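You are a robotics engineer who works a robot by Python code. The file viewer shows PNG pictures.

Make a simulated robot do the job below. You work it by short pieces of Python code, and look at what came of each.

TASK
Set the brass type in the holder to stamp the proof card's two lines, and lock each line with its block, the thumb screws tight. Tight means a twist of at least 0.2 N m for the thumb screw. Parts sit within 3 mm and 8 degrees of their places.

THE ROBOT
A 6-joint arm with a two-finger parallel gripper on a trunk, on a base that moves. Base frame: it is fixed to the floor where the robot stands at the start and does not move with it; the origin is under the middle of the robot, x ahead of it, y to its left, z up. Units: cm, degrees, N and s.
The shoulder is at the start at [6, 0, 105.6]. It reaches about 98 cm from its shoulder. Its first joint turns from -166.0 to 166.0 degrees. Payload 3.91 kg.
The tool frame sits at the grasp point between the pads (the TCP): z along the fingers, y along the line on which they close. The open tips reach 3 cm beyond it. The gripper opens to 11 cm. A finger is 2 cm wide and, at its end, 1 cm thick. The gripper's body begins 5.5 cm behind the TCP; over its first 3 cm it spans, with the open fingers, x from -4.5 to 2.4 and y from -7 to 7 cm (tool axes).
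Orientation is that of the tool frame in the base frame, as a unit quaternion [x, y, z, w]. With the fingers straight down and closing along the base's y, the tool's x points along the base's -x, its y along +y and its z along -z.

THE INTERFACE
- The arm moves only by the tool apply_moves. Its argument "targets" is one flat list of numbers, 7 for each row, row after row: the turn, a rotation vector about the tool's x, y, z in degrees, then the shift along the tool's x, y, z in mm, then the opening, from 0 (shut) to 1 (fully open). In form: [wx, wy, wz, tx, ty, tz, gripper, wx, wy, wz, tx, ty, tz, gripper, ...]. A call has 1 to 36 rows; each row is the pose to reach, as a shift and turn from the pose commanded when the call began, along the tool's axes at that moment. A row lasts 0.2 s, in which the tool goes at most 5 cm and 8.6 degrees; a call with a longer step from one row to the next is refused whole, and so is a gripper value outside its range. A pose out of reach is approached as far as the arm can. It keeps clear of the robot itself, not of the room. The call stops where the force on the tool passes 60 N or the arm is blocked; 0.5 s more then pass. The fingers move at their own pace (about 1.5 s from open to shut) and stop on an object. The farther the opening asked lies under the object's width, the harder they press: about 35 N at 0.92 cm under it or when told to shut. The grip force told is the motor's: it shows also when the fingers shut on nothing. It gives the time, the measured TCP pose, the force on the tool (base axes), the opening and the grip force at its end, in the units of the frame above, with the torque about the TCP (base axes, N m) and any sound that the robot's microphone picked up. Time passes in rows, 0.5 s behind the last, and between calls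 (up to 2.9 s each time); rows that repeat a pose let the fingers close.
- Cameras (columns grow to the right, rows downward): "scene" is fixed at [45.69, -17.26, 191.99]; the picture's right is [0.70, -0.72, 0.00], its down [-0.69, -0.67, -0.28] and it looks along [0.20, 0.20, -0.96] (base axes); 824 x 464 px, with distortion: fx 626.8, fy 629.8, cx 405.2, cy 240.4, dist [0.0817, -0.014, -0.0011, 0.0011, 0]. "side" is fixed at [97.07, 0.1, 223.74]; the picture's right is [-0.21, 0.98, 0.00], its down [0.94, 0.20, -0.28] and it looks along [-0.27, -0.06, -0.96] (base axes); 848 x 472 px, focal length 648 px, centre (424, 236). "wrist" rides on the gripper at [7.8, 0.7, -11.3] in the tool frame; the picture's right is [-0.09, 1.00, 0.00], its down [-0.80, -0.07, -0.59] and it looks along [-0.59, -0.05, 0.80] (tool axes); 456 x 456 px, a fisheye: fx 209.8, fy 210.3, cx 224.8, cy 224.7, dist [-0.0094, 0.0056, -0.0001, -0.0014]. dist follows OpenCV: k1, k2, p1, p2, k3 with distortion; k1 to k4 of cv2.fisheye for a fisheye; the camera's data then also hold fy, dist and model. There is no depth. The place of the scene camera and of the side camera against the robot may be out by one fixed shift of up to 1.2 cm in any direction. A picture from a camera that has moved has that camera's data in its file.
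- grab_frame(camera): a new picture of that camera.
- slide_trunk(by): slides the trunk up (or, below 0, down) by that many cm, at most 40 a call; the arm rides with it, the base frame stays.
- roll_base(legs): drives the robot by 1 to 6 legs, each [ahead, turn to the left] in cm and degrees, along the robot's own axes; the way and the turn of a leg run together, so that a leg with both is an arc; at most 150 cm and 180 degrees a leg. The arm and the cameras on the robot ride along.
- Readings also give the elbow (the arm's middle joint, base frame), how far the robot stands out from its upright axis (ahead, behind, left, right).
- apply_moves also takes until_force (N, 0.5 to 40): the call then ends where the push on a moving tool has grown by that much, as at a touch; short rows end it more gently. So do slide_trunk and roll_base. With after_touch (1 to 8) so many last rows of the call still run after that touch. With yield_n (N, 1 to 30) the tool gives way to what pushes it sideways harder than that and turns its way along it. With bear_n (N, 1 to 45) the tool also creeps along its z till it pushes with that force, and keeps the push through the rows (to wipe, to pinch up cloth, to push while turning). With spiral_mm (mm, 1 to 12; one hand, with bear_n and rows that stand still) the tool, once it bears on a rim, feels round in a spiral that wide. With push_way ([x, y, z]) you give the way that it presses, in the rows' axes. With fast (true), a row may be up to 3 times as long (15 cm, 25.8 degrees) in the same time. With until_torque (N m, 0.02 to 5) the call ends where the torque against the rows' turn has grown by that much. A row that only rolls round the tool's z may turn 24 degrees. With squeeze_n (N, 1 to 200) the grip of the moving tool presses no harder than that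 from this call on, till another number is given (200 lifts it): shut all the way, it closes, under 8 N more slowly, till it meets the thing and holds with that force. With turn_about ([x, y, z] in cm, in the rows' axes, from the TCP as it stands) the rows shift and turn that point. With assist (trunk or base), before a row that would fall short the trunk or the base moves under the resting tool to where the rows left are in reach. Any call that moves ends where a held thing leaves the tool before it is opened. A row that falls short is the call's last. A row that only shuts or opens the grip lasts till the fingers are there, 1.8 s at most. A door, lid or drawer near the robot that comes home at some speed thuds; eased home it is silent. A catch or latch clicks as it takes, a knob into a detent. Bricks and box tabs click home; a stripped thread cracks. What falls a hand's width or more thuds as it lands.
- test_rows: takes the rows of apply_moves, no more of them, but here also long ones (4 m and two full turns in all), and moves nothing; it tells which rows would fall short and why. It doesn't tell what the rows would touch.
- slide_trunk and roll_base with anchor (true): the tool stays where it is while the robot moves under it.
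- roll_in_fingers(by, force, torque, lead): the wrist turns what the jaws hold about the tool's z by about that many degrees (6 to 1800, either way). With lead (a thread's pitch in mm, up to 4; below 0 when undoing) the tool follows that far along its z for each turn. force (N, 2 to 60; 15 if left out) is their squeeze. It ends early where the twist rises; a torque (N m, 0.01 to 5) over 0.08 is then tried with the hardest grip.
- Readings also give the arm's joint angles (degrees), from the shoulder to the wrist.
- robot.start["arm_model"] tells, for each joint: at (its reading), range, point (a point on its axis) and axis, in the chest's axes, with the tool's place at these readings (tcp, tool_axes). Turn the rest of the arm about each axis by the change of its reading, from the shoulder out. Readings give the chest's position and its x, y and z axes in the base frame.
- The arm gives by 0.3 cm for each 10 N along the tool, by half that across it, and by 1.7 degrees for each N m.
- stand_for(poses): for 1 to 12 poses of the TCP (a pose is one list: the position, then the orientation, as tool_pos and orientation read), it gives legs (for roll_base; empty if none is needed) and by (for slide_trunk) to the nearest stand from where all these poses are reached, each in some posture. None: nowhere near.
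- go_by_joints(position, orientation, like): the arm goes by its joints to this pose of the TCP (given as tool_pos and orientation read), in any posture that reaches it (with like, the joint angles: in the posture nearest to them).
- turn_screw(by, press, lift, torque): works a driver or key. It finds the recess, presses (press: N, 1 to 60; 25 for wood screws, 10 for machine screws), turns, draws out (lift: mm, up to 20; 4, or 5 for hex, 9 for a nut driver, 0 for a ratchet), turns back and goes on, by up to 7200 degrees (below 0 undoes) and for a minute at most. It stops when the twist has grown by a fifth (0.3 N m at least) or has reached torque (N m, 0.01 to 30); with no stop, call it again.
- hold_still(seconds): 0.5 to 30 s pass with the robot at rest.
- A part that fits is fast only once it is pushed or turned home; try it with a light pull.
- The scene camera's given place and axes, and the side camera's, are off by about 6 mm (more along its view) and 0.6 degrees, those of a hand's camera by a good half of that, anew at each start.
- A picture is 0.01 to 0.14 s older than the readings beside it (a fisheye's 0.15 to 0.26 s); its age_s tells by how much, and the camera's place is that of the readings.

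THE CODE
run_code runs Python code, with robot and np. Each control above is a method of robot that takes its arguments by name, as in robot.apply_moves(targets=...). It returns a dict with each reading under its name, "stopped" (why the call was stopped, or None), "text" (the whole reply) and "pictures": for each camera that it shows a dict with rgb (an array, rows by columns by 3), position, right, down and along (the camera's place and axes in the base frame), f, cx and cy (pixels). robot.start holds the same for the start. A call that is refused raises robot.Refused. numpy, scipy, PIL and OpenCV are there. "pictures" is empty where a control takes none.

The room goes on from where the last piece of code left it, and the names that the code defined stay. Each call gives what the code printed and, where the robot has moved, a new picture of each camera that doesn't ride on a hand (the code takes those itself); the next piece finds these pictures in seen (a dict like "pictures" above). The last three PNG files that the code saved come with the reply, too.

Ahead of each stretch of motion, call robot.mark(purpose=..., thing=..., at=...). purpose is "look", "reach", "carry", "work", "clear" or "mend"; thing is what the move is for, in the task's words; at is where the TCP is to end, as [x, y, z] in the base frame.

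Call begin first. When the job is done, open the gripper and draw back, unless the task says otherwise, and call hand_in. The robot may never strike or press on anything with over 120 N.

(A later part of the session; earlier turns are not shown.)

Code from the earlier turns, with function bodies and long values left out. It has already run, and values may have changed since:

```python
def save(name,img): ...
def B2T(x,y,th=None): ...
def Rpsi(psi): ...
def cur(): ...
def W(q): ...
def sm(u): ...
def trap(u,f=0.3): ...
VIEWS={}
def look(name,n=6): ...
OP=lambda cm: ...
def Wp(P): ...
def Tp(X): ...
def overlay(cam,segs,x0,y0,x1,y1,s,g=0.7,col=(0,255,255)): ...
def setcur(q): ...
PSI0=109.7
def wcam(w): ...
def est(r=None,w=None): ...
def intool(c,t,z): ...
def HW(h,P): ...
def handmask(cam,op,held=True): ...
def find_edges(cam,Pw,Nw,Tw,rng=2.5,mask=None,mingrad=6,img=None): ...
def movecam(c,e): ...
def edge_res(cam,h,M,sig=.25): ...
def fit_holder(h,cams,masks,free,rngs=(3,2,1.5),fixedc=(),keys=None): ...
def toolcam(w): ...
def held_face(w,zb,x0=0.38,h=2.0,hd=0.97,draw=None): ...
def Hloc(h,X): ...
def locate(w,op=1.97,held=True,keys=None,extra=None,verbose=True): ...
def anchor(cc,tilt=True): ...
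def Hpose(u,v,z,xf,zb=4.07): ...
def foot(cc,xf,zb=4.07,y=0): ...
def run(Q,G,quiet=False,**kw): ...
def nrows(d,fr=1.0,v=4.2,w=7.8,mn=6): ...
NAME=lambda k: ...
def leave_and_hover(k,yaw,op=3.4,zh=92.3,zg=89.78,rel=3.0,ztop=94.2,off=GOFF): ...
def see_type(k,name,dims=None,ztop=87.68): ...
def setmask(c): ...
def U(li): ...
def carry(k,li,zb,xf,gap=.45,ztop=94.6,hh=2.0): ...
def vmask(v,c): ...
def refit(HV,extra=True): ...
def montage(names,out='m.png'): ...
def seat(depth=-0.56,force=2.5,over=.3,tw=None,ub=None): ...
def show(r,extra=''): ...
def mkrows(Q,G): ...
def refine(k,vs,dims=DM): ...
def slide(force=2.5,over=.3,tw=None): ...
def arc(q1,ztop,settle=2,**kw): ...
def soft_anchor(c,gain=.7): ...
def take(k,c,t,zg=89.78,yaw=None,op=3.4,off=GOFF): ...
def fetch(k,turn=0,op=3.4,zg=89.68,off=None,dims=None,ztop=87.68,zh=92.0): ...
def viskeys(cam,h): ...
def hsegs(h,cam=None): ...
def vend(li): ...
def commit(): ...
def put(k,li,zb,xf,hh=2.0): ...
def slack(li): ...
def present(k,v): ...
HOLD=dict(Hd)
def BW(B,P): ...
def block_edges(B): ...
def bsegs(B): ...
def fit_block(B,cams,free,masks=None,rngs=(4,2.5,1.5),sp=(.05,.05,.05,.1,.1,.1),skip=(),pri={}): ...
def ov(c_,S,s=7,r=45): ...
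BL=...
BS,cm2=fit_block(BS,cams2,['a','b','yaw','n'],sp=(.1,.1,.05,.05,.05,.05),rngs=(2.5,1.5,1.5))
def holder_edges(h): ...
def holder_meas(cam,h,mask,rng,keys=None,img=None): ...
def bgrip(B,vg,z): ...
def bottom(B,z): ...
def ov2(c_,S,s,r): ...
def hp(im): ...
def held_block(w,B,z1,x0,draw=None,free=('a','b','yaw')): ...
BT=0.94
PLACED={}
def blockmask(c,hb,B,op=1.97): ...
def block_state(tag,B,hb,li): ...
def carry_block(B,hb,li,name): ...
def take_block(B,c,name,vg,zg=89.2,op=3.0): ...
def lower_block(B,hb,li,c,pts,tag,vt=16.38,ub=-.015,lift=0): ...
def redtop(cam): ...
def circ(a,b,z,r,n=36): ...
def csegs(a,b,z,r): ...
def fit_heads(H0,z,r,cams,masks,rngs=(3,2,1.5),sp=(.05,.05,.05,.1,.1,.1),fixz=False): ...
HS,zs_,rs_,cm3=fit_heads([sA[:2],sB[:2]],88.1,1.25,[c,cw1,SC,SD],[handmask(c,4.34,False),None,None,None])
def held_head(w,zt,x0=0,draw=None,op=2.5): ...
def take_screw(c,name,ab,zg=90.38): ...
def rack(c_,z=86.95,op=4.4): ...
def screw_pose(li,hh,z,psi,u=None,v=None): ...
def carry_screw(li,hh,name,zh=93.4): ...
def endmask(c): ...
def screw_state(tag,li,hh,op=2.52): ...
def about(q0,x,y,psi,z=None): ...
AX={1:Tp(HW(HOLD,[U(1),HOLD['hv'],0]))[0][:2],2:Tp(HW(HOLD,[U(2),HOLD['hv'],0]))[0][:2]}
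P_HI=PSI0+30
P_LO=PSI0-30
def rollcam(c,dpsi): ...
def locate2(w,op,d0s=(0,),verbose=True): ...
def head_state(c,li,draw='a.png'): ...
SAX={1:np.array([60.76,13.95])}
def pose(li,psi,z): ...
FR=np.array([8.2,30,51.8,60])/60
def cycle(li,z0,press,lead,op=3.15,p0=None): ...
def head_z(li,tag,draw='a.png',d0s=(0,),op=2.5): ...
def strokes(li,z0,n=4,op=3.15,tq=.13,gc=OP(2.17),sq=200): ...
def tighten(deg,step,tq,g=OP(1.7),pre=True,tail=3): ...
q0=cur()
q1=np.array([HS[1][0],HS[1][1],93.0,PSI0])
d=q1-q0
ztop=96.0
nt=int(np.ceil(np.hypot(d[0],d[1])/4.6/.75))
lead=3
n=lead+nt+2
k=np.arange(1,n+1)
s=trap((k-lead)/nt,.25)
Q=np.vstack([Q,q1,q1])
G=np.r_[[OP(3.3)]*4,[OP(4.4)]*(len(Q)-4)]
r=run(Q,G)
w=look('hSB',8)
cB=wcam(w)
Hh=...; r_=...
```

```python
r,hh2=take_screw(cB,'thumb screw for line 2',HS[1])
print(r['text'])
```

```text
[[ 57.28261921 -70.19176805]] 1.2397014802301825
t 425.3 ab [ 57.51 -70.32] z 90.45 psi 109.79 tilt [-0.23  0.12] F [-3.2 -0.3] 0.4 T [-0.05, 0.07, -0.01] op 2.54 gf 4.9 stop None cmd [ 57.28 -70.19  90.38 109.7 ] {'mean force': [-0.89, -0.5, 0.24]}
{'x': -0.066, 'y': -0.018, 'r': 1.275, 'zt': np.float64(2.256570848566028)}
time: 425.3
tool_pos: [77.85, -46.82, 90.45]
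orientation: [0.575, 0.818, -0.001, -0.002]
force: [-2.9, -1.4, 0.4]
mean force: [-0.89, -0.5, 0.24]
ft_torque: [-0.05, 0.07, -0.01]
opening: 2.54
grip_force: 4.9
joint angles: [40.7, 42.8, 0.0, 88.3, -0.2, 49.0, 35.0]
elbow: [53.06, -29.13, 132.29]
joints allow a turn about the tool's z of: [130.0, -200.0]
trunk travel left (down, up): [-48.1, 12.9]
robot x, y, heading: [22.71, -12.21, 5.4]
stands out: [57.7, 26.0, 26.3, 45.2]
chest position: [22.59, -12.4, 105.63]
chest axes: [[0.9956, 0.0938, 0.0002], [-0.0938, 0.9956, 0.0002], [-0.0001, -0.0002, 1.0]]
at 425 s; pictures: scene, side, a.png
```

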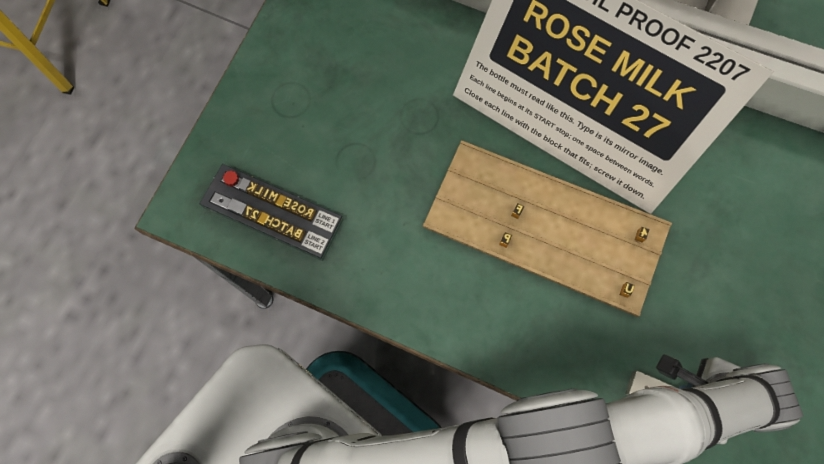

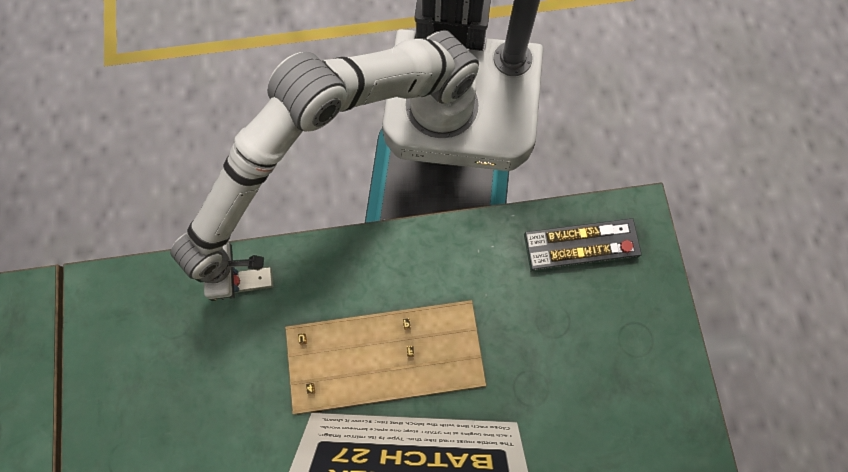

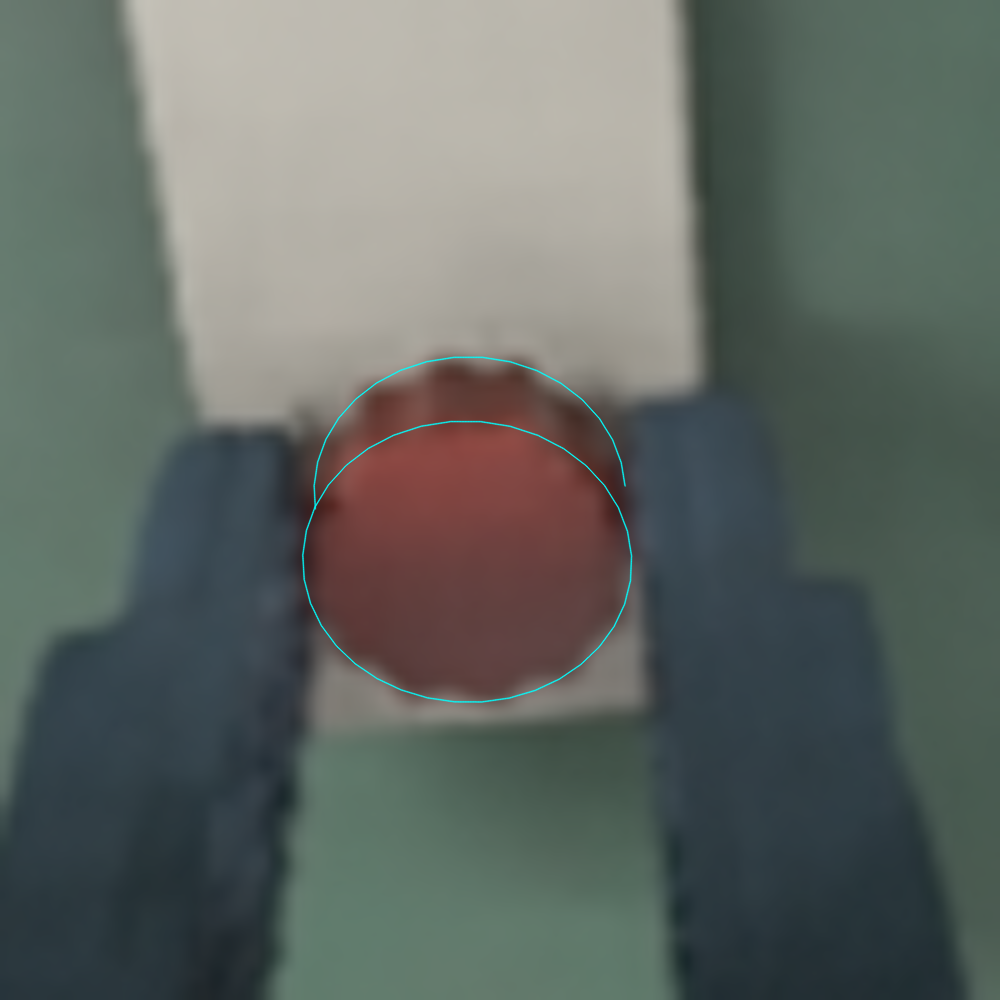

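```python
def carry_screw2(q1,name,ease=(-.07,0)):
    q0=cur()+[*ease,0,0]; d=q1-q0; ztop=96.3; zh=q1[2]
    nt=int(np.ceil(np.hypot(d[0],d[1])/4.6/.75)); lead=5; n=lead+nt+3; k=np.arange(1,n+1); s=trap((k-lead)/nt,.25)
    Q=np.tile(q0,(n,1)); Q[:,[0,1,3]]+=s[:,None]*d[[0,1,3]]; Q[:,0]+=1.5*np.sin(np.pi*s)**2
    Q[:,2]+=sm(k/9)*(ztop-q0[2])+sm((k-(n-5))/5)*(zh-ztop); Q[-1]=q1+(Q[-2]-q1)*.25; Q=np.vstack([Q,q1,q1])
    robot.mark(purpose='carry',thing=name,at=W([*q1[:2],91.4,q1[3]]).tolist())
    print(len(Q),(Q[:7,2]-q0[2]).round(2),Q[-8:].round(2)); return run(Q,0.0,squeeze_n=15)
def aim2(x,y,z,psi=P_HI,off=(.05,-.15)):
    X=W([*(AX[2]+off),z,psi])-Rpsi(psi)@[x,y,0]; return np.r_[B2T(*X[:2]),z,psi]
r=carry_screw2(aim2(hh2['x']-.03,hh2['y'],93.3),'thumb screw for line 2')
w=look('pS2',8); c=locate2(w,2.5,(0,)); h2=held_head(w,hh2['zt'],hh2['x']); print(h2, aim2(h2['x'],h2['y'],93.3))
S=[];E=holder_edges(HOLD)
for l in PLACED:
    G=dict(BS if l==1 else BL); t=Tp(HW(HOLD,[U(l)+PLACED[l]['du'],PLACED[l]['v'],BT-HOLD['dep']]))[0]; G.update(a=t[0],b=t[1],z1=t[2],yaw=0); S+=bsegs(G)
for k in('outN0','outF0','outE0'): Pw=HW(HOLD,E[k][0]); S.append((Pw[0],Pw[-1]))
SEG=S
save('a.png',overlay(c,S+csegs(60.78,13.90,88.95,1.26),145,115,325,255,7))
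```

```text
35 [0.2  0.75 1.53 2.47 3.45 4.39 5.17] [[ 56.6   12.48  96.3  139.19]
 [ 56.59  13.56  95.99 139.57]
 [ 56.59  13.92  95.24 139.7 ]
 [ 56.59  13.92  94.36 139.7 ]
 [ 56.59  13.92  93.61 139.7 ]
 [ 56.59  13.92  93.38 139.7 ]
 [ 56.59  13.92  93.3  139.7 ]
 [ 56.59  13.92  93.3  139.7 ]]
t 432.5 ab [56.44 13.84] z 93.4 psi 140.01 tilt [-0.07 -0.09] F [0.2 0.8] -0.9 T [0.01, 0.0, -0.01] op 2.49 gf 12.4 stop None cmd [ 56.59  13.92  93.3  139.7 ] 
  vis [ 56.41   13.787  93.389 139.889  -0.125  -0.034] corr [-0.   -0.11 -0.04 -0.02  0.02 -0.   -0.11] n 32 rms 0.74
{'x': -0.068, 'y': -0.023, 'r': 1.269} [ 56.60554887  13.89720542  93.3        139.7       ]
at 433 s; pictures: scene, side, a.png
```

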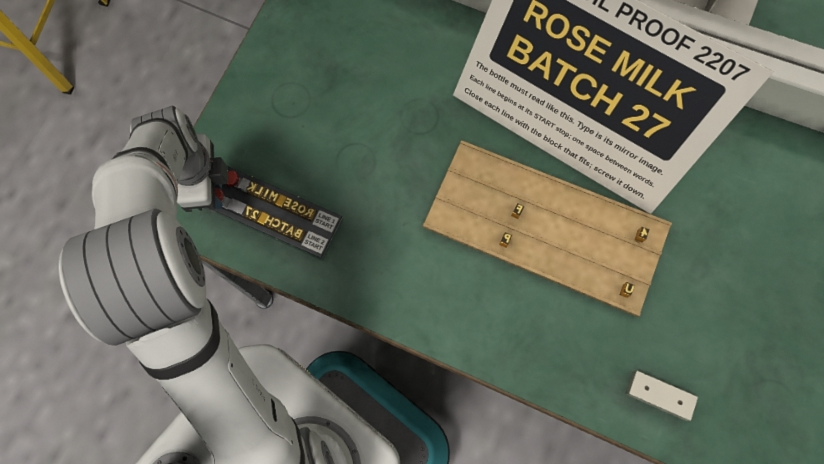

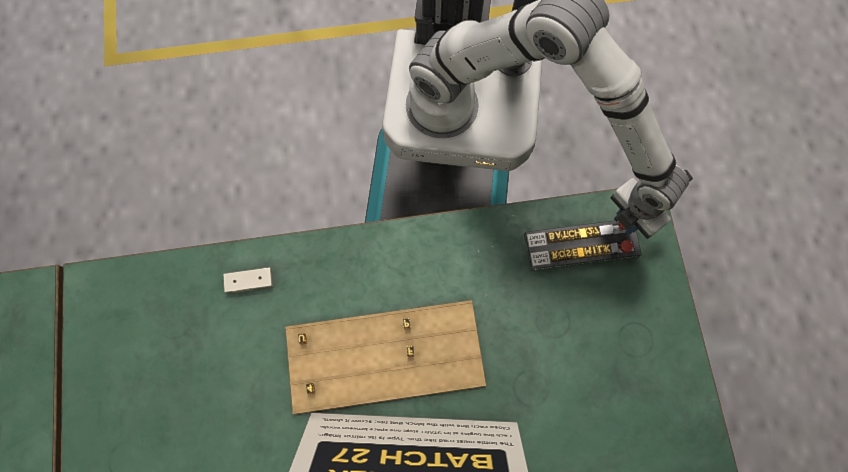

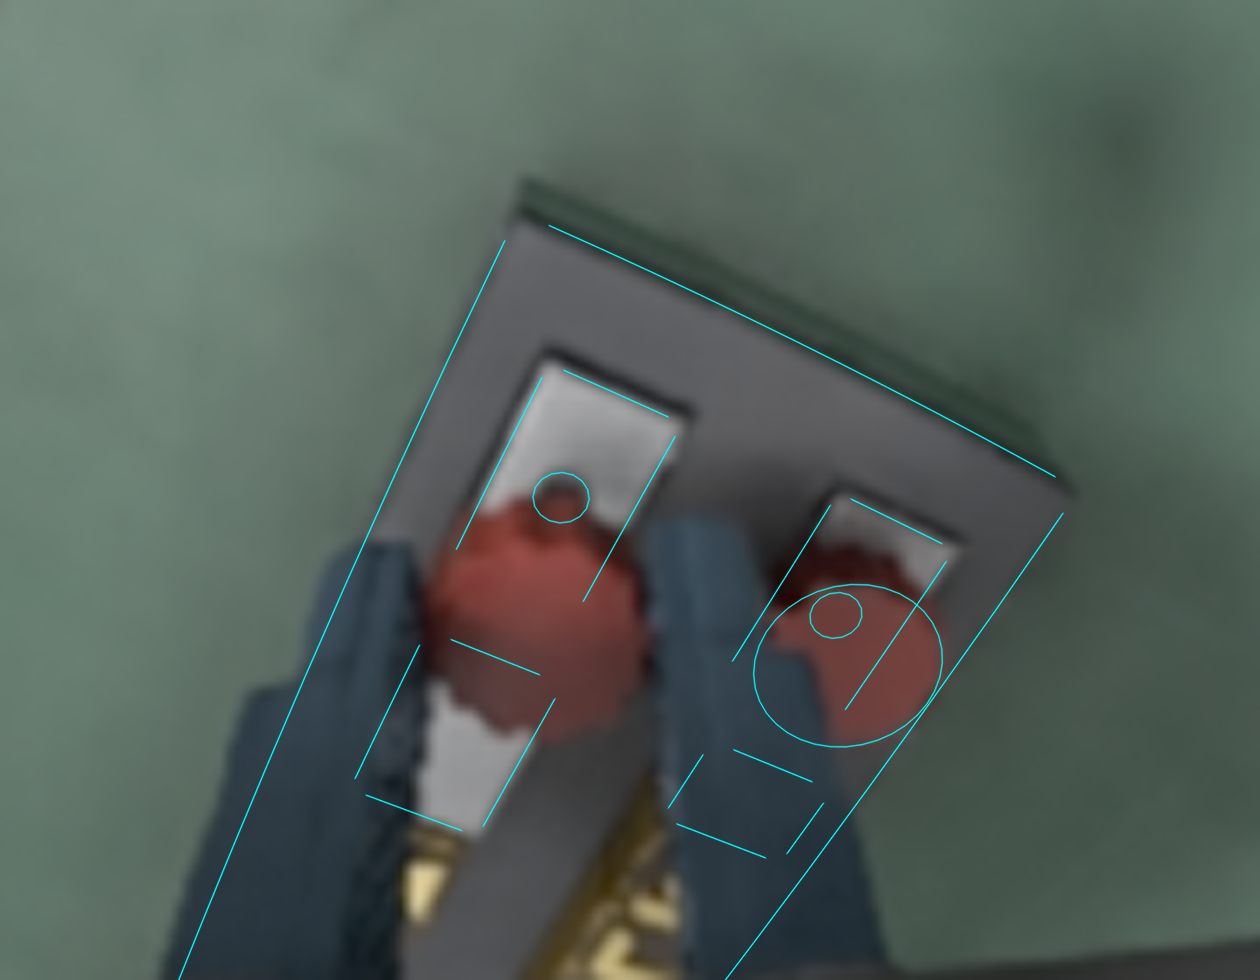

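```python
anchor(c,tilt=False); q0=cur(); g=aim2(h2['x'],h2['y'],91.2); d=(g-q0)*[.75,.85,1,1]
zs=[q0[2]-.06,q0[2]-.2]+list(np.arange(q0[2]-.4,91.15,-.25))
Q=np.array([[*(q0[:2]+d[:2]*min(1,(i+1)/1.5)),z,P_HI] for i,z in enumerate(zs)])
r=run(Q,0.0,until_force=3)
print(r['stopped'])
w=look('s2a',8); c=locate2(w,2.5,(0,)); h2=held_head(w,hh2['zt'],hh2['x']); print(h2, aim2(h2['x'],h2['y'],93.3))
save('a.png',overlay(c,SEG+csegs(60.78,13.90,88.95,1.26),145,115,325,255,7))
```

```text
t 435.2 ab [56.7  13.97] z 91.53 psi 140.01 tilt [-0.07 -0.09] F [1.2 0. ] 1.1 T [-0.01, 0.01, 0.0] op 2.49 gf 12.6 stop stopped in row 10: the force on the tool changed by as much as was ask cmd [ 56.7   13.97  91.53 140.01] 
stopped in row 10: the force on the tool changed by as much as was asked; the commanded pose now lies on the row's line, as far along as the tool got
  vis [ 56.618  13.884  91.378 139.932  -0.125  -0.035] corr [-0.04 -0.1  -0.13 -0.    0.04 -0.   -0.09] n 30 rms 0.72
{'x': -0.054, 'y': -0.023, 'r': 1.267} [ 56.61254887  13.88508107  93.3        139.7       ]
at 435 s; pictures: scene, side, a.png
```

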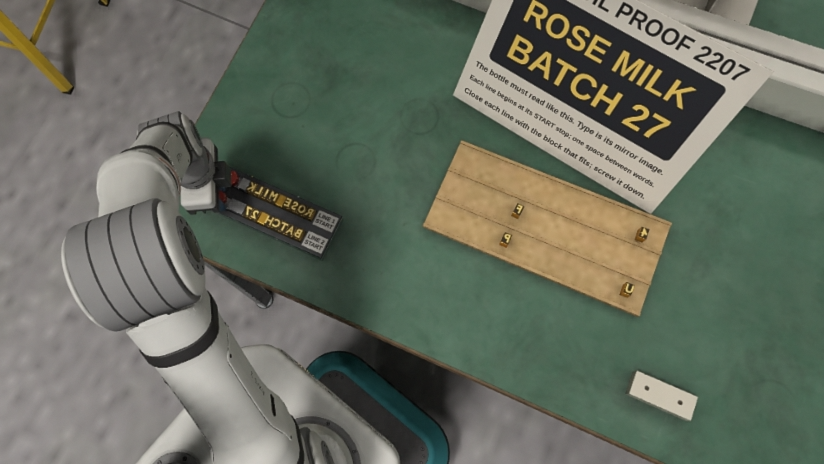

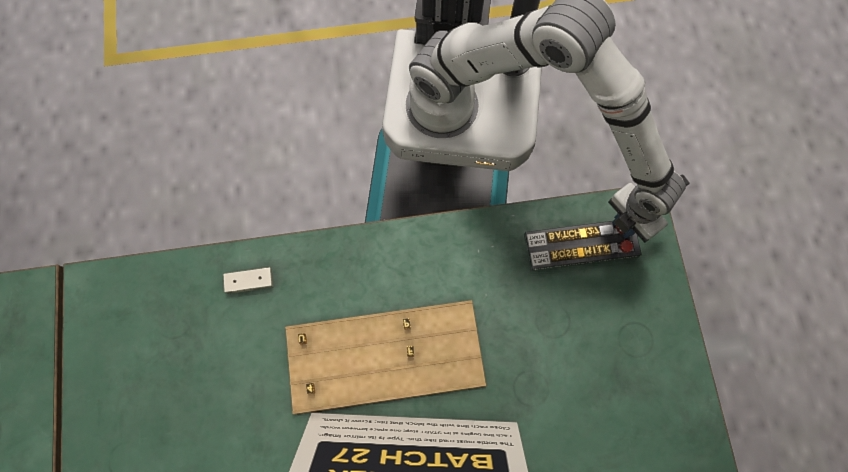

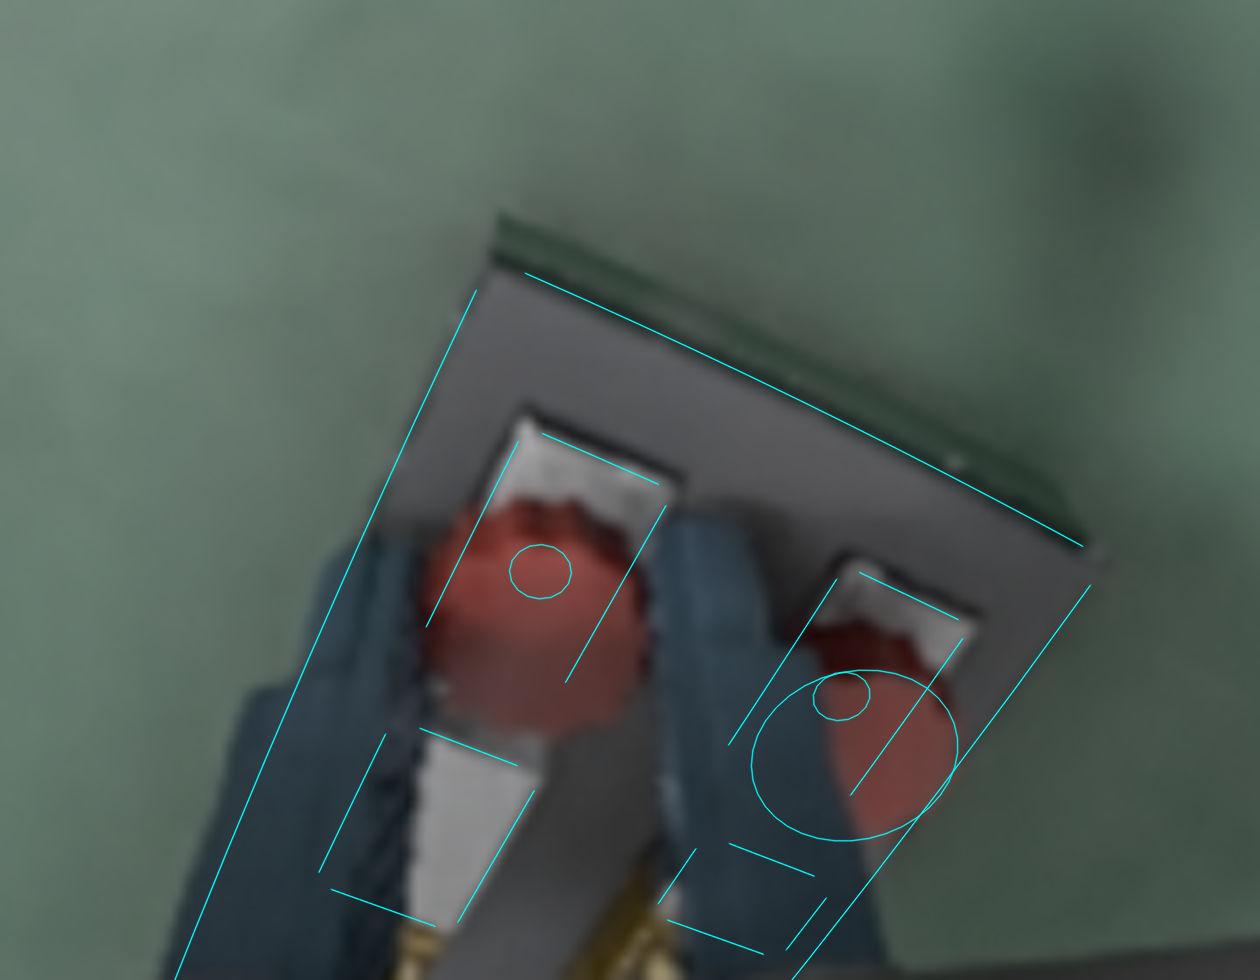

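```python
setcur([56.618,13.884,91.45,139.93]); q0=cur()
Q=np.array([np.r_[q0[:3],ps] for ps in np.linspace(q0[3],P_LO,9)[1:]])
robot.mark(purpose='work',thing='thumb screw for line 2',at=W(Q[-1]).tolist())
r=run(Q,0.0,bear_n=6,until_torque=0.15)
print(r['text'])
zt,c=head_z(2,'s2b',d0s=(0,2))
```

```text
t 437.2 ab [56.64 13.96] z 91.51 psi 79.61 tilt [-0.08  0.22] F [-0.6 -0.8] 6.0 T [-0.05, 0.0, 0.03] op 2.49 gf 12.4 stop None cmd [56.64 13.96 91.51 79.61] 
time: 437.2
tool_pos: [48.62, 32.24, 91.51]
orientation: [0.768, 0.64, 0.0, -0.002]
force: [-0.3, -1.0, 6.0]
ft_torque: [-0.05, 0.0, 0.03]
opening: 2.49
grip_force: 12.4
joint angles: [-60.2, 29.0, 0.0, 113.2, 0.2, 37.8, 165.9]
elbow: [38.23, 9.06, 138.8]
joints allow a turn about the tool's z of: [0.0, -340.0]
trunk travel left (down, up): [-48.1, 12.9]
robot x, y, heading: [22.71, -12.21, 5.4]
stands out: [36.0, 26.0, 52.0, 26.3]
chest position: [22.58, -12.41, 105.63]
chest axes: [[0.9956, 0.0938, 0.0002], [-0.0938, 0.9956, 0.0002], [-0.0002, -0.0003, 1.0]]
  vis [56.575 13.912 91.399 83.864 -0.058  0.205] corr [ 0.   -0.04 -0.07  0.01 -0.    0.    4.27] n 48 rms 0.70
  z, da, db, r
 [[88.9   -0.119 -0.274  1.266]
 [89.15  -0.035 -0.146  1.243]
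 [89.4    0.048 -0.017  1.221]]
  head top if on the axis: z 89.381, side residual [ 0.042 -0.027]
at 437 s; pictures: scene, side, a.png
```

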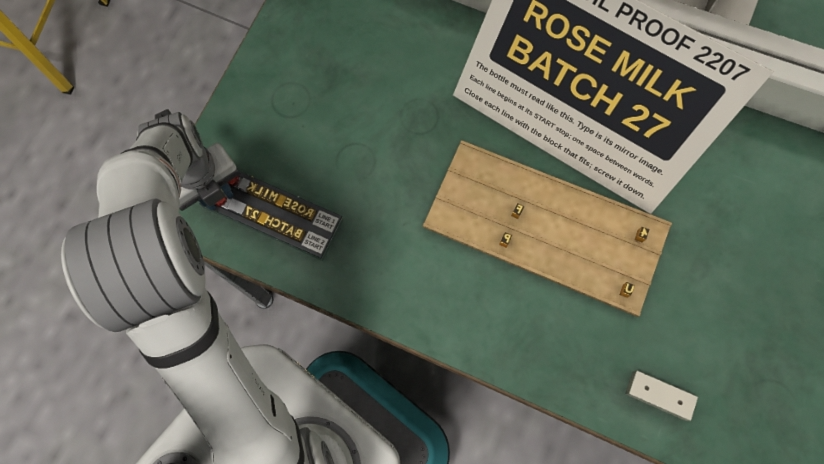

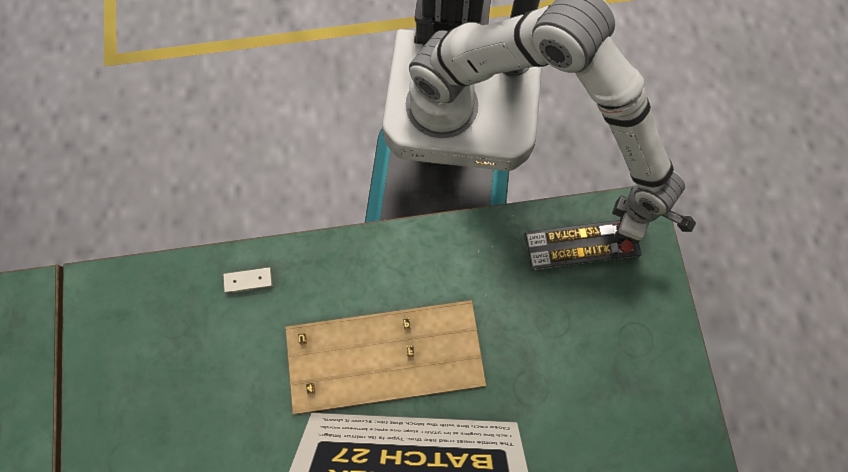

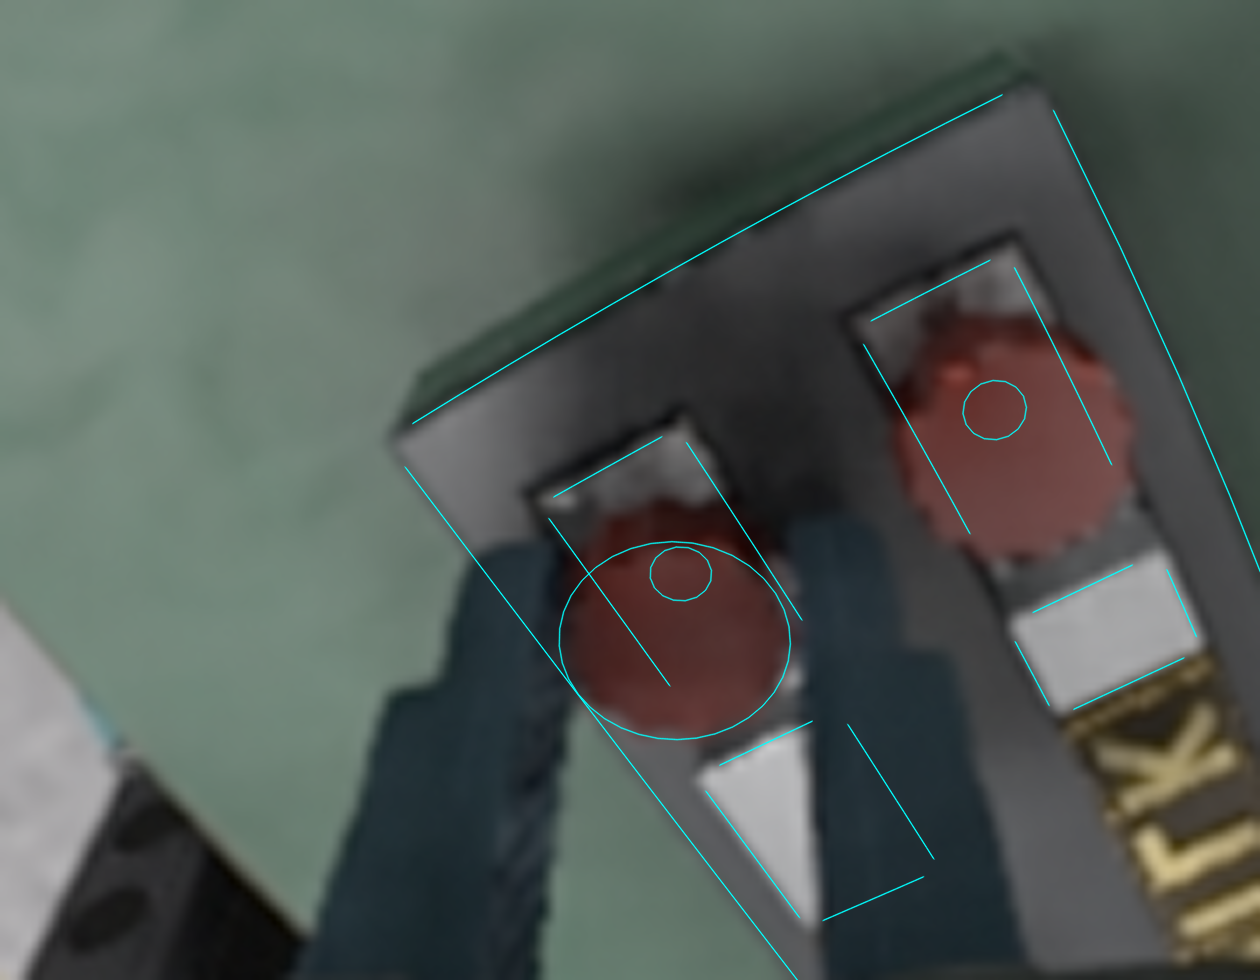

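```python
SAX[2]=np.array([56.59,13.915]); setcur([*SAX[2],91.28,P_LO])
z0=91.2
Q=[cur()]+[pose(2,P_LO+60*f,z0) for f in FR]+[pose(2,P_HI,z0)]; G=[OP(3.0)]*5+[0.]
for k in range(3):
    q,g=cycle(2,z0,.12,.015,op=3.0); Q+=q;G+=g; z0-=.015
print(len(Q),z0)
r=run(Q,G,squeeze_n=15,until_torque=0.15)
print(r['text'])
zt,c=head_z(2,'s2c')
```

```text
36 91.155
t 450.1 ab [56.6  14.08] z 91.06 psi 139.40 tilt [ 0.25 -0.06] F [-1.  -1.2] 0.3 T [0.02, 0.0, -0.01] op 2.48 gf 12.7 stop None cmd [ 56.59  13.91  91.16 139.7 ] 
time: 450.1
tool_pos: [48.54, 32.33, 91.06]
orientation: [0.347, 0.938, 0.001, 0.002]
force: [-0.5, -1.5, 0.3]
ft_torque: [0.02, 0.0, -0.01]
opening: 2.48
grip_force: 12.7
joint angles: [-60.3, 29.4, 0.0, 113.3, -0.3, 37.3, 106.5]
elbow: [38.14, 9.14, 138.39]
joints allow a turn about the tool's z of: [60.0, -270.0]
trunk travel left (down, up): [-48.1, 12.9]
robot x, y, heading: [22.71, -12.21, 5.4]
stands out: [35.7, 26.0, 50.7, 26.3]
chest position: [22.61, -12.37, 105.63]
chest axes: [[0.9956, 0.0937, -0.0001], [-0.0937, 0.9956, -0.0002], [0.0001, 0.0002, 1.0]]
  vis [ 56.577  13.889  90.908 139.418   0.175  -0.094] corr [-0.02 -0.14 -0.08 -0.01  0.03 -0.   -0.04] n 27 rms 0.76
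  z, da, db, r
 [[88.9    0.077 -0.258  1.291]
 [89.15   0.016 -0.111  1.267]
 [89.4   -0.046  0.035  1.243]]
  head top if on the axis: z 89.321, side residual [-0.026 -0.011]
at 450 s; pictures: scene, side, a.png
```

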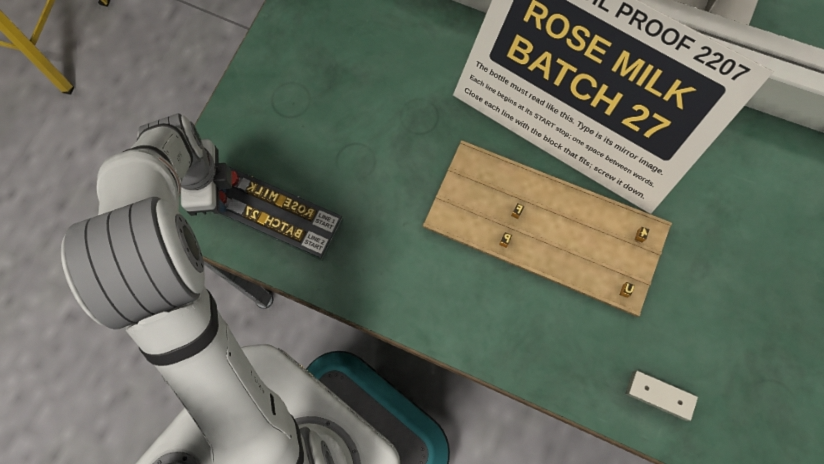

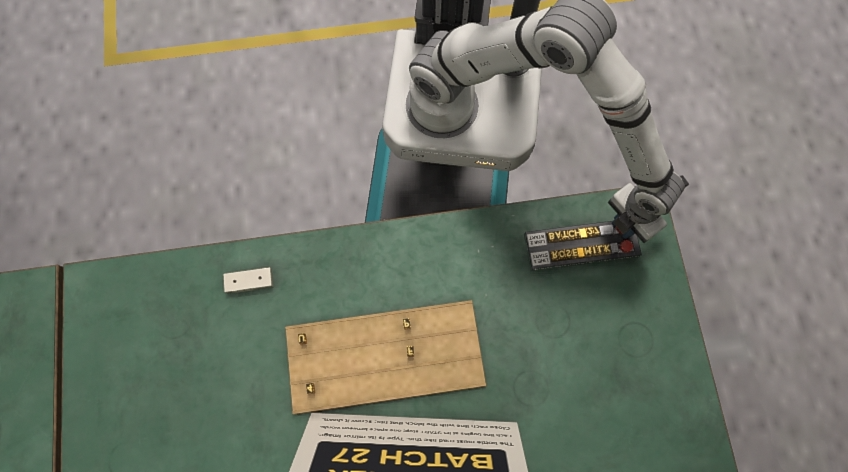

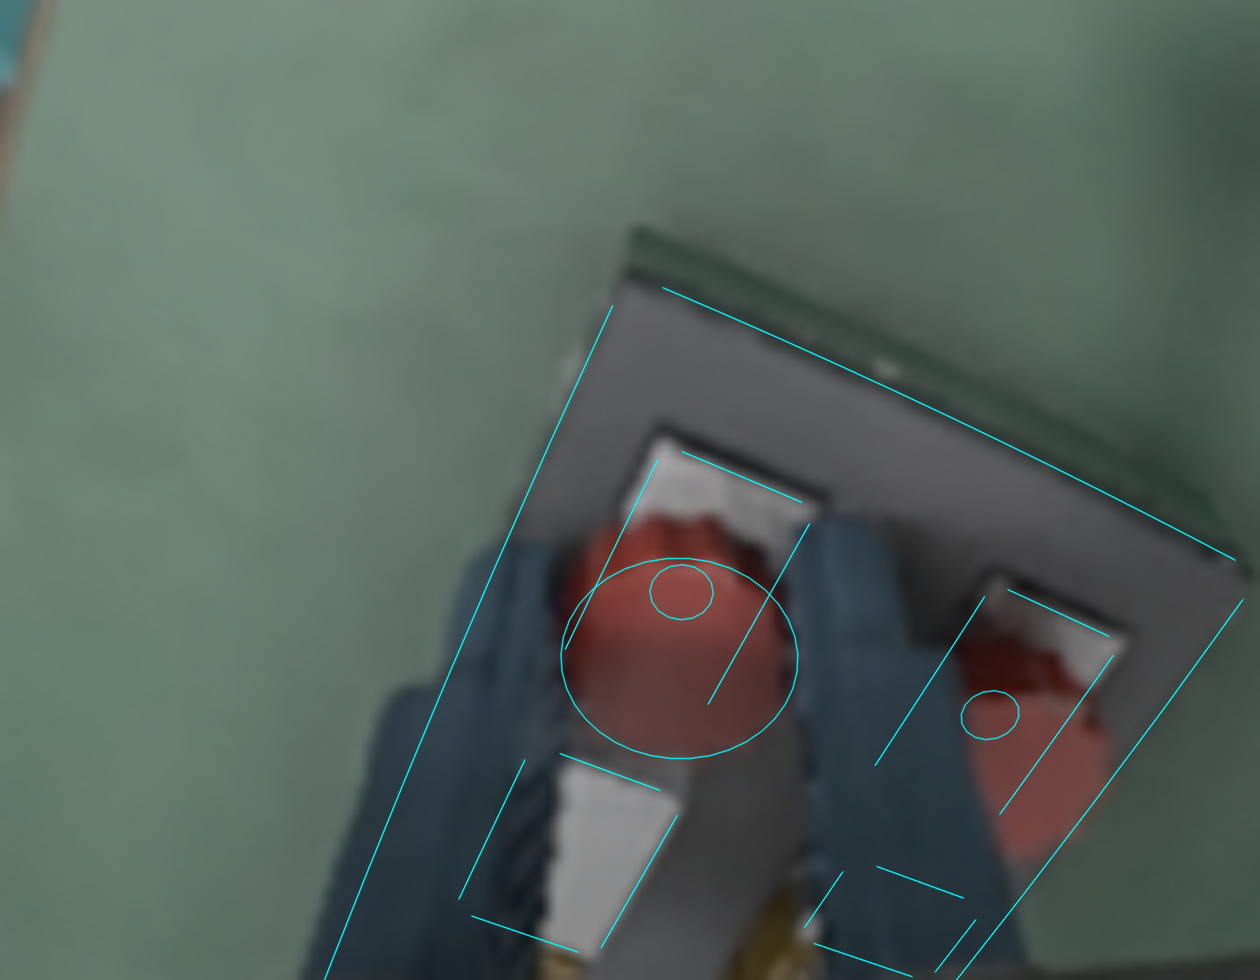

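```python
gc=OP(2.17)
Q,G=cycle(2,z0,0,-.05,op=3.0); Q[3]=pose(2,P_LO,z0); Q[4]=Q[3]; z0+=.05
G=[gc if g==0 else g for g in G]
for k in range(3):
    Q+=[pose(2,p,z0) for p in(P_HI-21,P_HI-43,P_LO,P_LO,P_LO+21,P_LO+43,P_HI,P_HI)]; G+=[gc]*3+[OP(3.0)]*4+[gc]
r=run(Q,G,squeeze_n=200,until_torque=.13)
zt,c=head_z(2,'s2d',op=3.0)
for i in range(2):
    if r['stopped'] or np.hypot(*r['force'][:2])>5: print(r['text']); break
    r=strokes(2,z0,op=3.0)
    zt,c=head_z(2,'s2e%d'%i,op=3.0,d0s=(0,) if not r['stopped'] else (0,-3,3))
```

```text
t 460.8 ab [56.69 13.98] z 91.22 psi 139.65 tilt [0.16 0.01] F [-0.2 -0.2] -0.6 T [-0.03, 0.04, 0.05] op 2.51 gf 11.3 stop None cmd [ 56.59  13.91  91.2  139.7 ] 
  vis [ 56.598  13.88   91.104 139.516   0.111   0.019] corr [-0.05 -0.09 -0.14 -0.01  0.04 -0.   -0.09] n 28 rms 0.68
  z, da, db, r
 [[88.9    0.087 -0.235  1.295]
 [89.15   0.026 -0.091  1.271]
 [89.4   -0.034  0.052  1.248]]
  head top if on the axis: z 89.302, side residual [-0.01  -0.004]
t 471.3 ab [56.69 14.01] z 90.97 psi 139.76 tilt [-0.1   0.23] F [-1.6  0. ] -0.2 T [-0.07, 0.01, 0.0] op 2.51 gf 10.8 stop None cmd [ 56.59  13.91  91.2  139.7 ] 
  vis [ 56.655  13.926  90.98  139.594  -0.16    0.291] corr [ 0.02 -0.04 -0.1  -0.    0.03 -0.   -0.14] n 28 rms 1.21
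  z, da, db, r
 [[88.9    0.081 -0.191  1.266]
 [89.15   0.022 -0.048  1.243]
 [89.4   -0.037  0.095  1.22 ]]
  head top if on the axis: z 89.236, side residual [0.002 0.001]
t 481.0 ab [56.69 14.  ] z 90.98 psi 139.51 tilt [0.15 0.18] F [-1. -1.] -0.6 T [-0.07, 0.04, 0.02] op 2.51 gf 11.1 stop None cmd [ 56.59  13.91  91.2  139.7 ] 
  vis [ 56.628  13.902  90.97  139.391   0.127   0.184] corr [ 0.04 -0.09 -0.01 -0.01  0.01 -0.   -0.13] n 28 rms 1.00
  z, da, db, r
 [[88.9    0.064 -0.132  1.27 ]
 [89.15   0.004  0.011  1.247]
 [89.4   -0.055  0.153  1.224]]
  head top if on the axis: z 89.137, side residual [0.008 0.003]
at 481 s; pictures: scene, side, a.png
```

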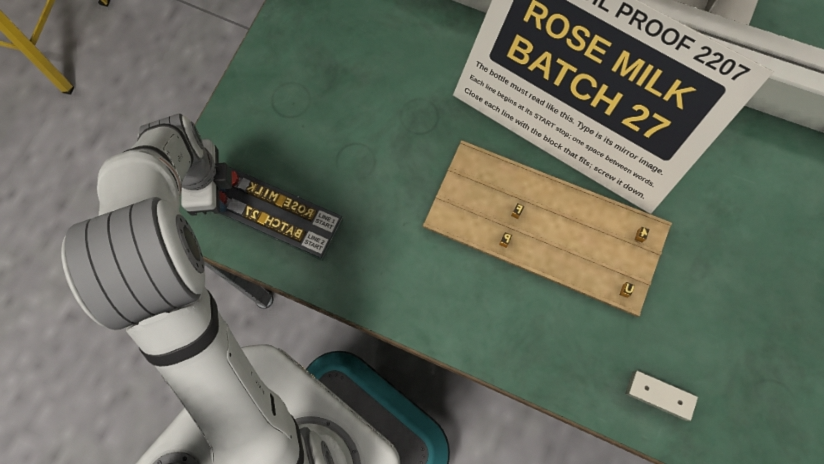

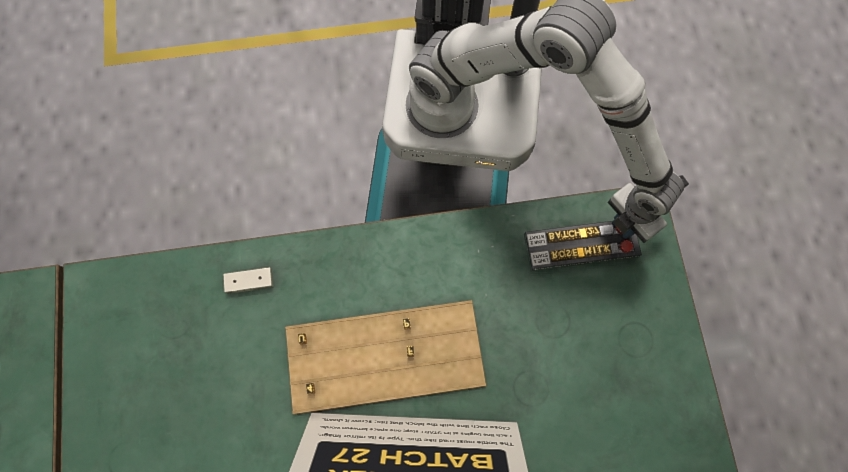

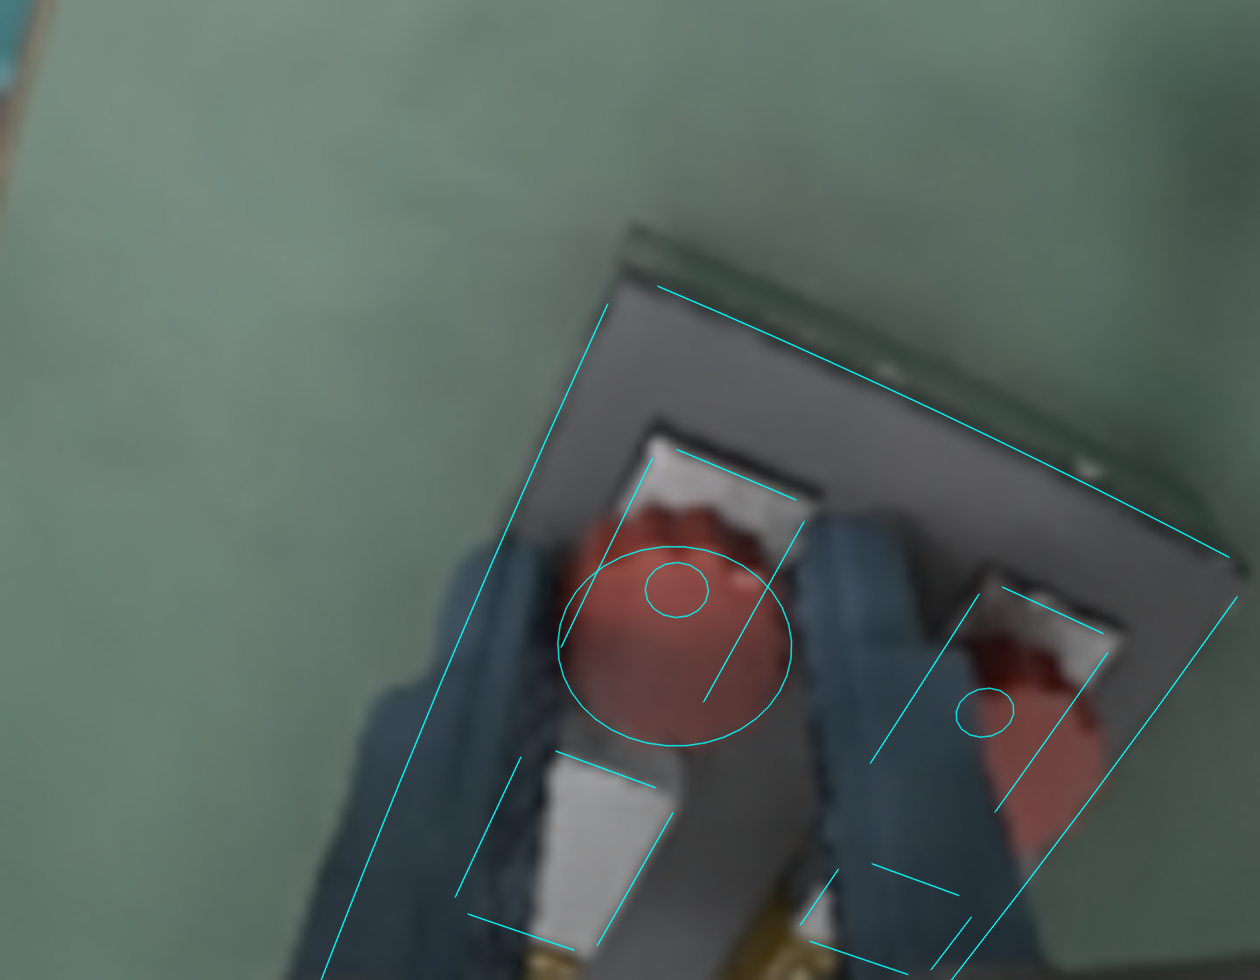

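```python
for i in range(2):
    r=strokes(2,z0,op=3.0)
    zt,c=head_z(2,'s2f%d'%i,op=3.0,d0s=(0,) if not r['stopped'] else (0,-3,3))
    if r['stopped'] or np.hypot(*r['force'][:2])>5: print(r['text']); break
```

```text
t 490.7 ab [56.68 14.02] z 91.0 psi 139.61 tilt [-0.07 -0.09] F [-2.1 -0.6] -0.3 T [-0.11, 0.14, 0.04] op 2.49 gf 10.4 stop None cmd [ 56.59  13.91  91.2  139.7 ] 
  vis [ 56.649  13.937  91.    139.444   0.     -0.103] corr [-0.   -0.05 -0.   -0.    0.01 -0.   -0.19] n 28 rms 0.90
  z, da, db, r
 [[88.9    0.057 -0.092  1.269]
 [89.15  -0.002  0.052  1.246]
 [89.4   -0.061  0.195  1.223]]
  head top if on the axis: z 89.072, side residual [0.016 0.007]
t 500.6 ab [56.6  13.87] z 91.15 psi 139.76 tilt [0. 0.] F [-1.6 -2. ] 0.8 T [0.01, 0.04, 0.07] op 2.49 gf 10.5 stop None cmd [ 56.59  13.91  91.2  139.7 ] 
  vis [ 56.585  13.885  91.034 139.565  -0.052  -0.066] corr [-0.03 -0.02 -0.06 -0.    0.03 -0.   -0.18] n 28 rms 0.81
  z, da, db, r
 [[88.9   -0.001 -0.089  1.253]
 [89.15  -0.059  0.053  1.23 ]
 [89.4   -0.118  0.194  1.207]]
  head top if on the axis: z 89.034, side residual [-0.032 -0.013]
at 501 s; pictures: scene, side, a.png
```

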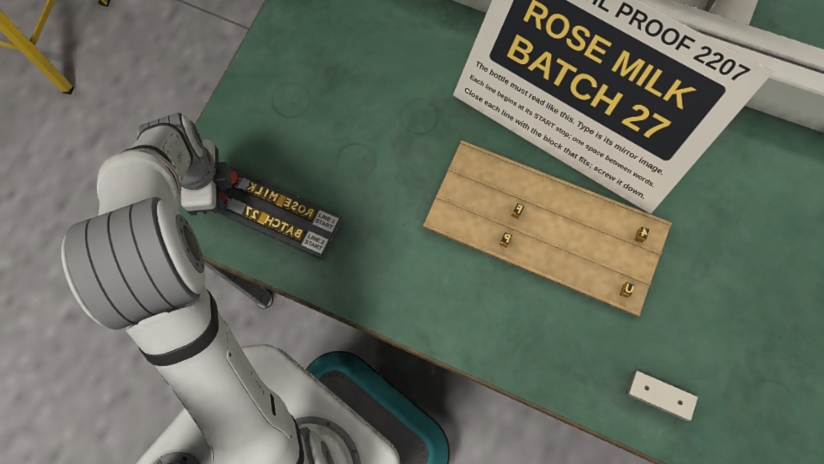

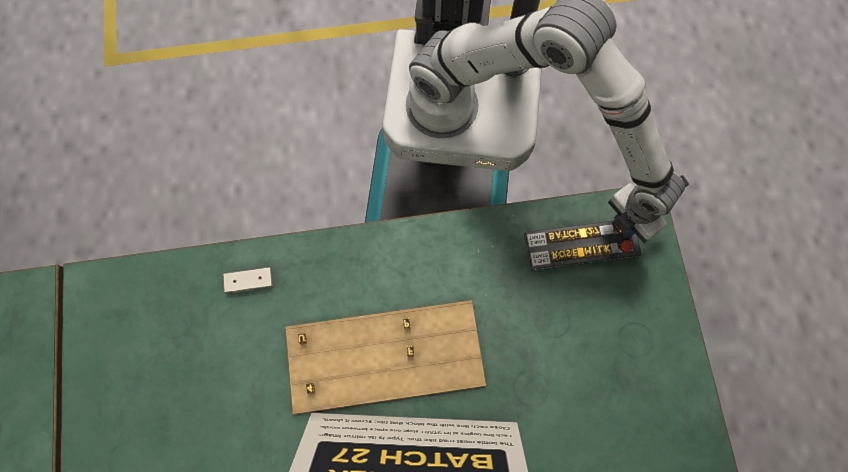

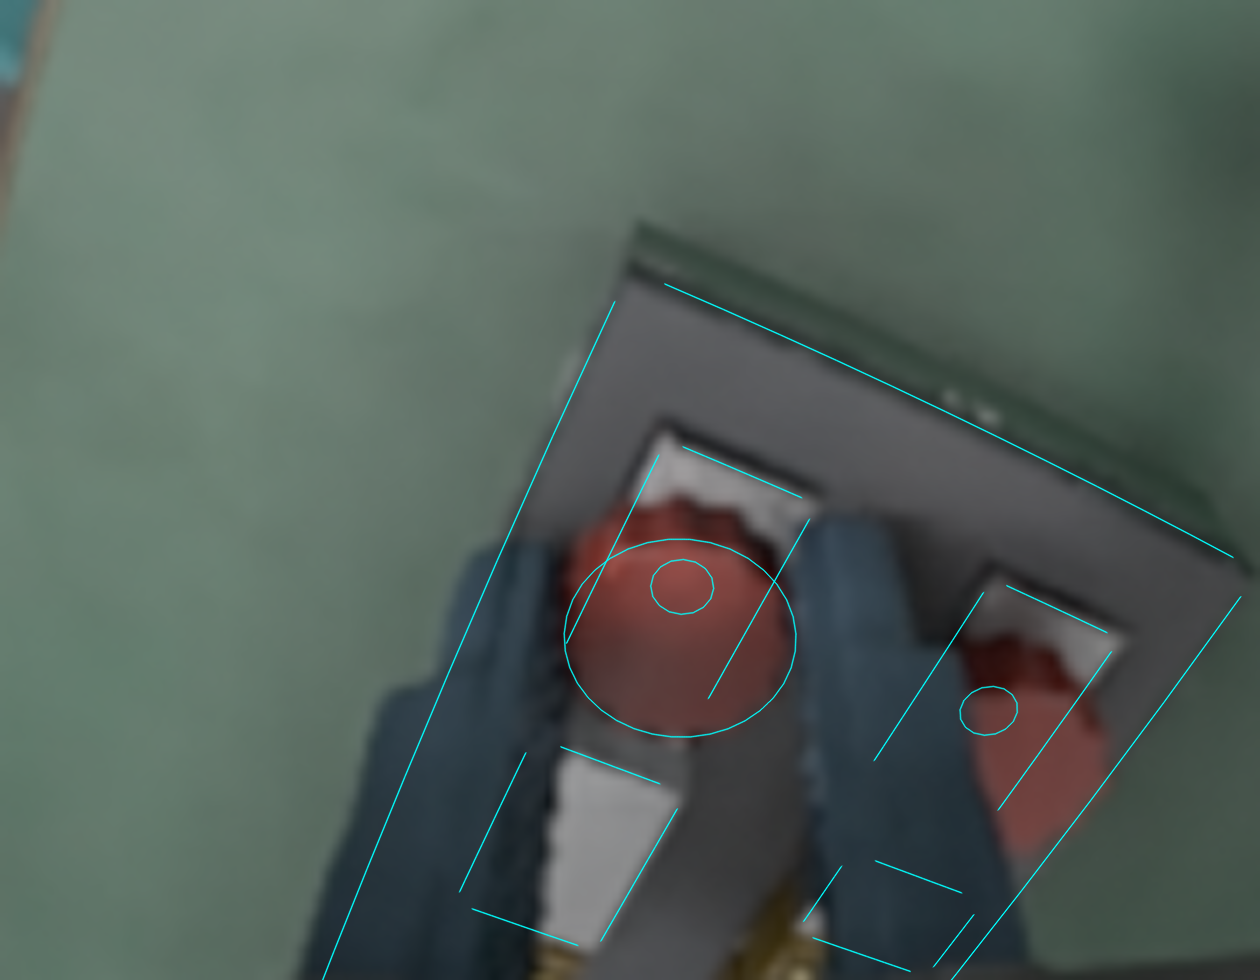

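```python
r=tighten(60,5.0,0.28,g=OP(1.6),pre=True,tail=0)
print(r['text'])
zt,c=head_z(2,'s2g',d0s=(0,2))
```

```text
t 506.2 ab [56.58 13.91] z 91.15 psi 79.70 tilt [0. 0.] F [ 0.6 -0.4] -1.1 T [0.02, 0.04, 0.12] op 2.45 gf 32.8 stop None cmd [56.59 13.91 91.2  79.7 ] 
  Tz [0.02, 0.04, 0.12] None None
time: 506.2
tool_pos: [48.58, 32.17, 91.15]
orientation: [0.768, 0.641, 0.0, 0.0]
force: [0.7, -0.2, -1.1]
ft_torque: [0.02, 0.04, 0.12]
opening: 2.45
grip_force: 32.8
joint angles: [-60.3, 29.3, 0.0, 113.2, 0.1, 37.6, 165.9]
elbow: [38.28, 9.0, 138.45]
joints allow a turn about the tool's z of: [0.0, -340.0]
trunk travel left (down, up): [-48.1, 12.9]
robot x, y, heading: [22.71, -12.21, 5.4]
stands out: [36.1, 26.0, 52.0, 26.3]
chest position: [22.61, -12.37, 105.63]
chest axes: [[0.9956, 0.0937, -0.0001], [-0.0937, 0.9956, -0.0001], [0.0001, 0.0002, 1.0]]
  vis [56.593 13.97  91.05  79.48  -0.014  0.018] corr [ 0.01 -0.07 -0.04  0.01  0.   -0.   -0.22] n 48 rms 0.94
  z, da, db, r
 [[88.9    0.003 -0.054  1.225]
 [89.15   0.096  0.069  1.203]
 [89.4    0.189  0.192  1.18 ]]
  head top if on the axis: z 88.967, side residual [ 0.028 -0.021]
at 506 s; pictures: scene, side, a.png
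```

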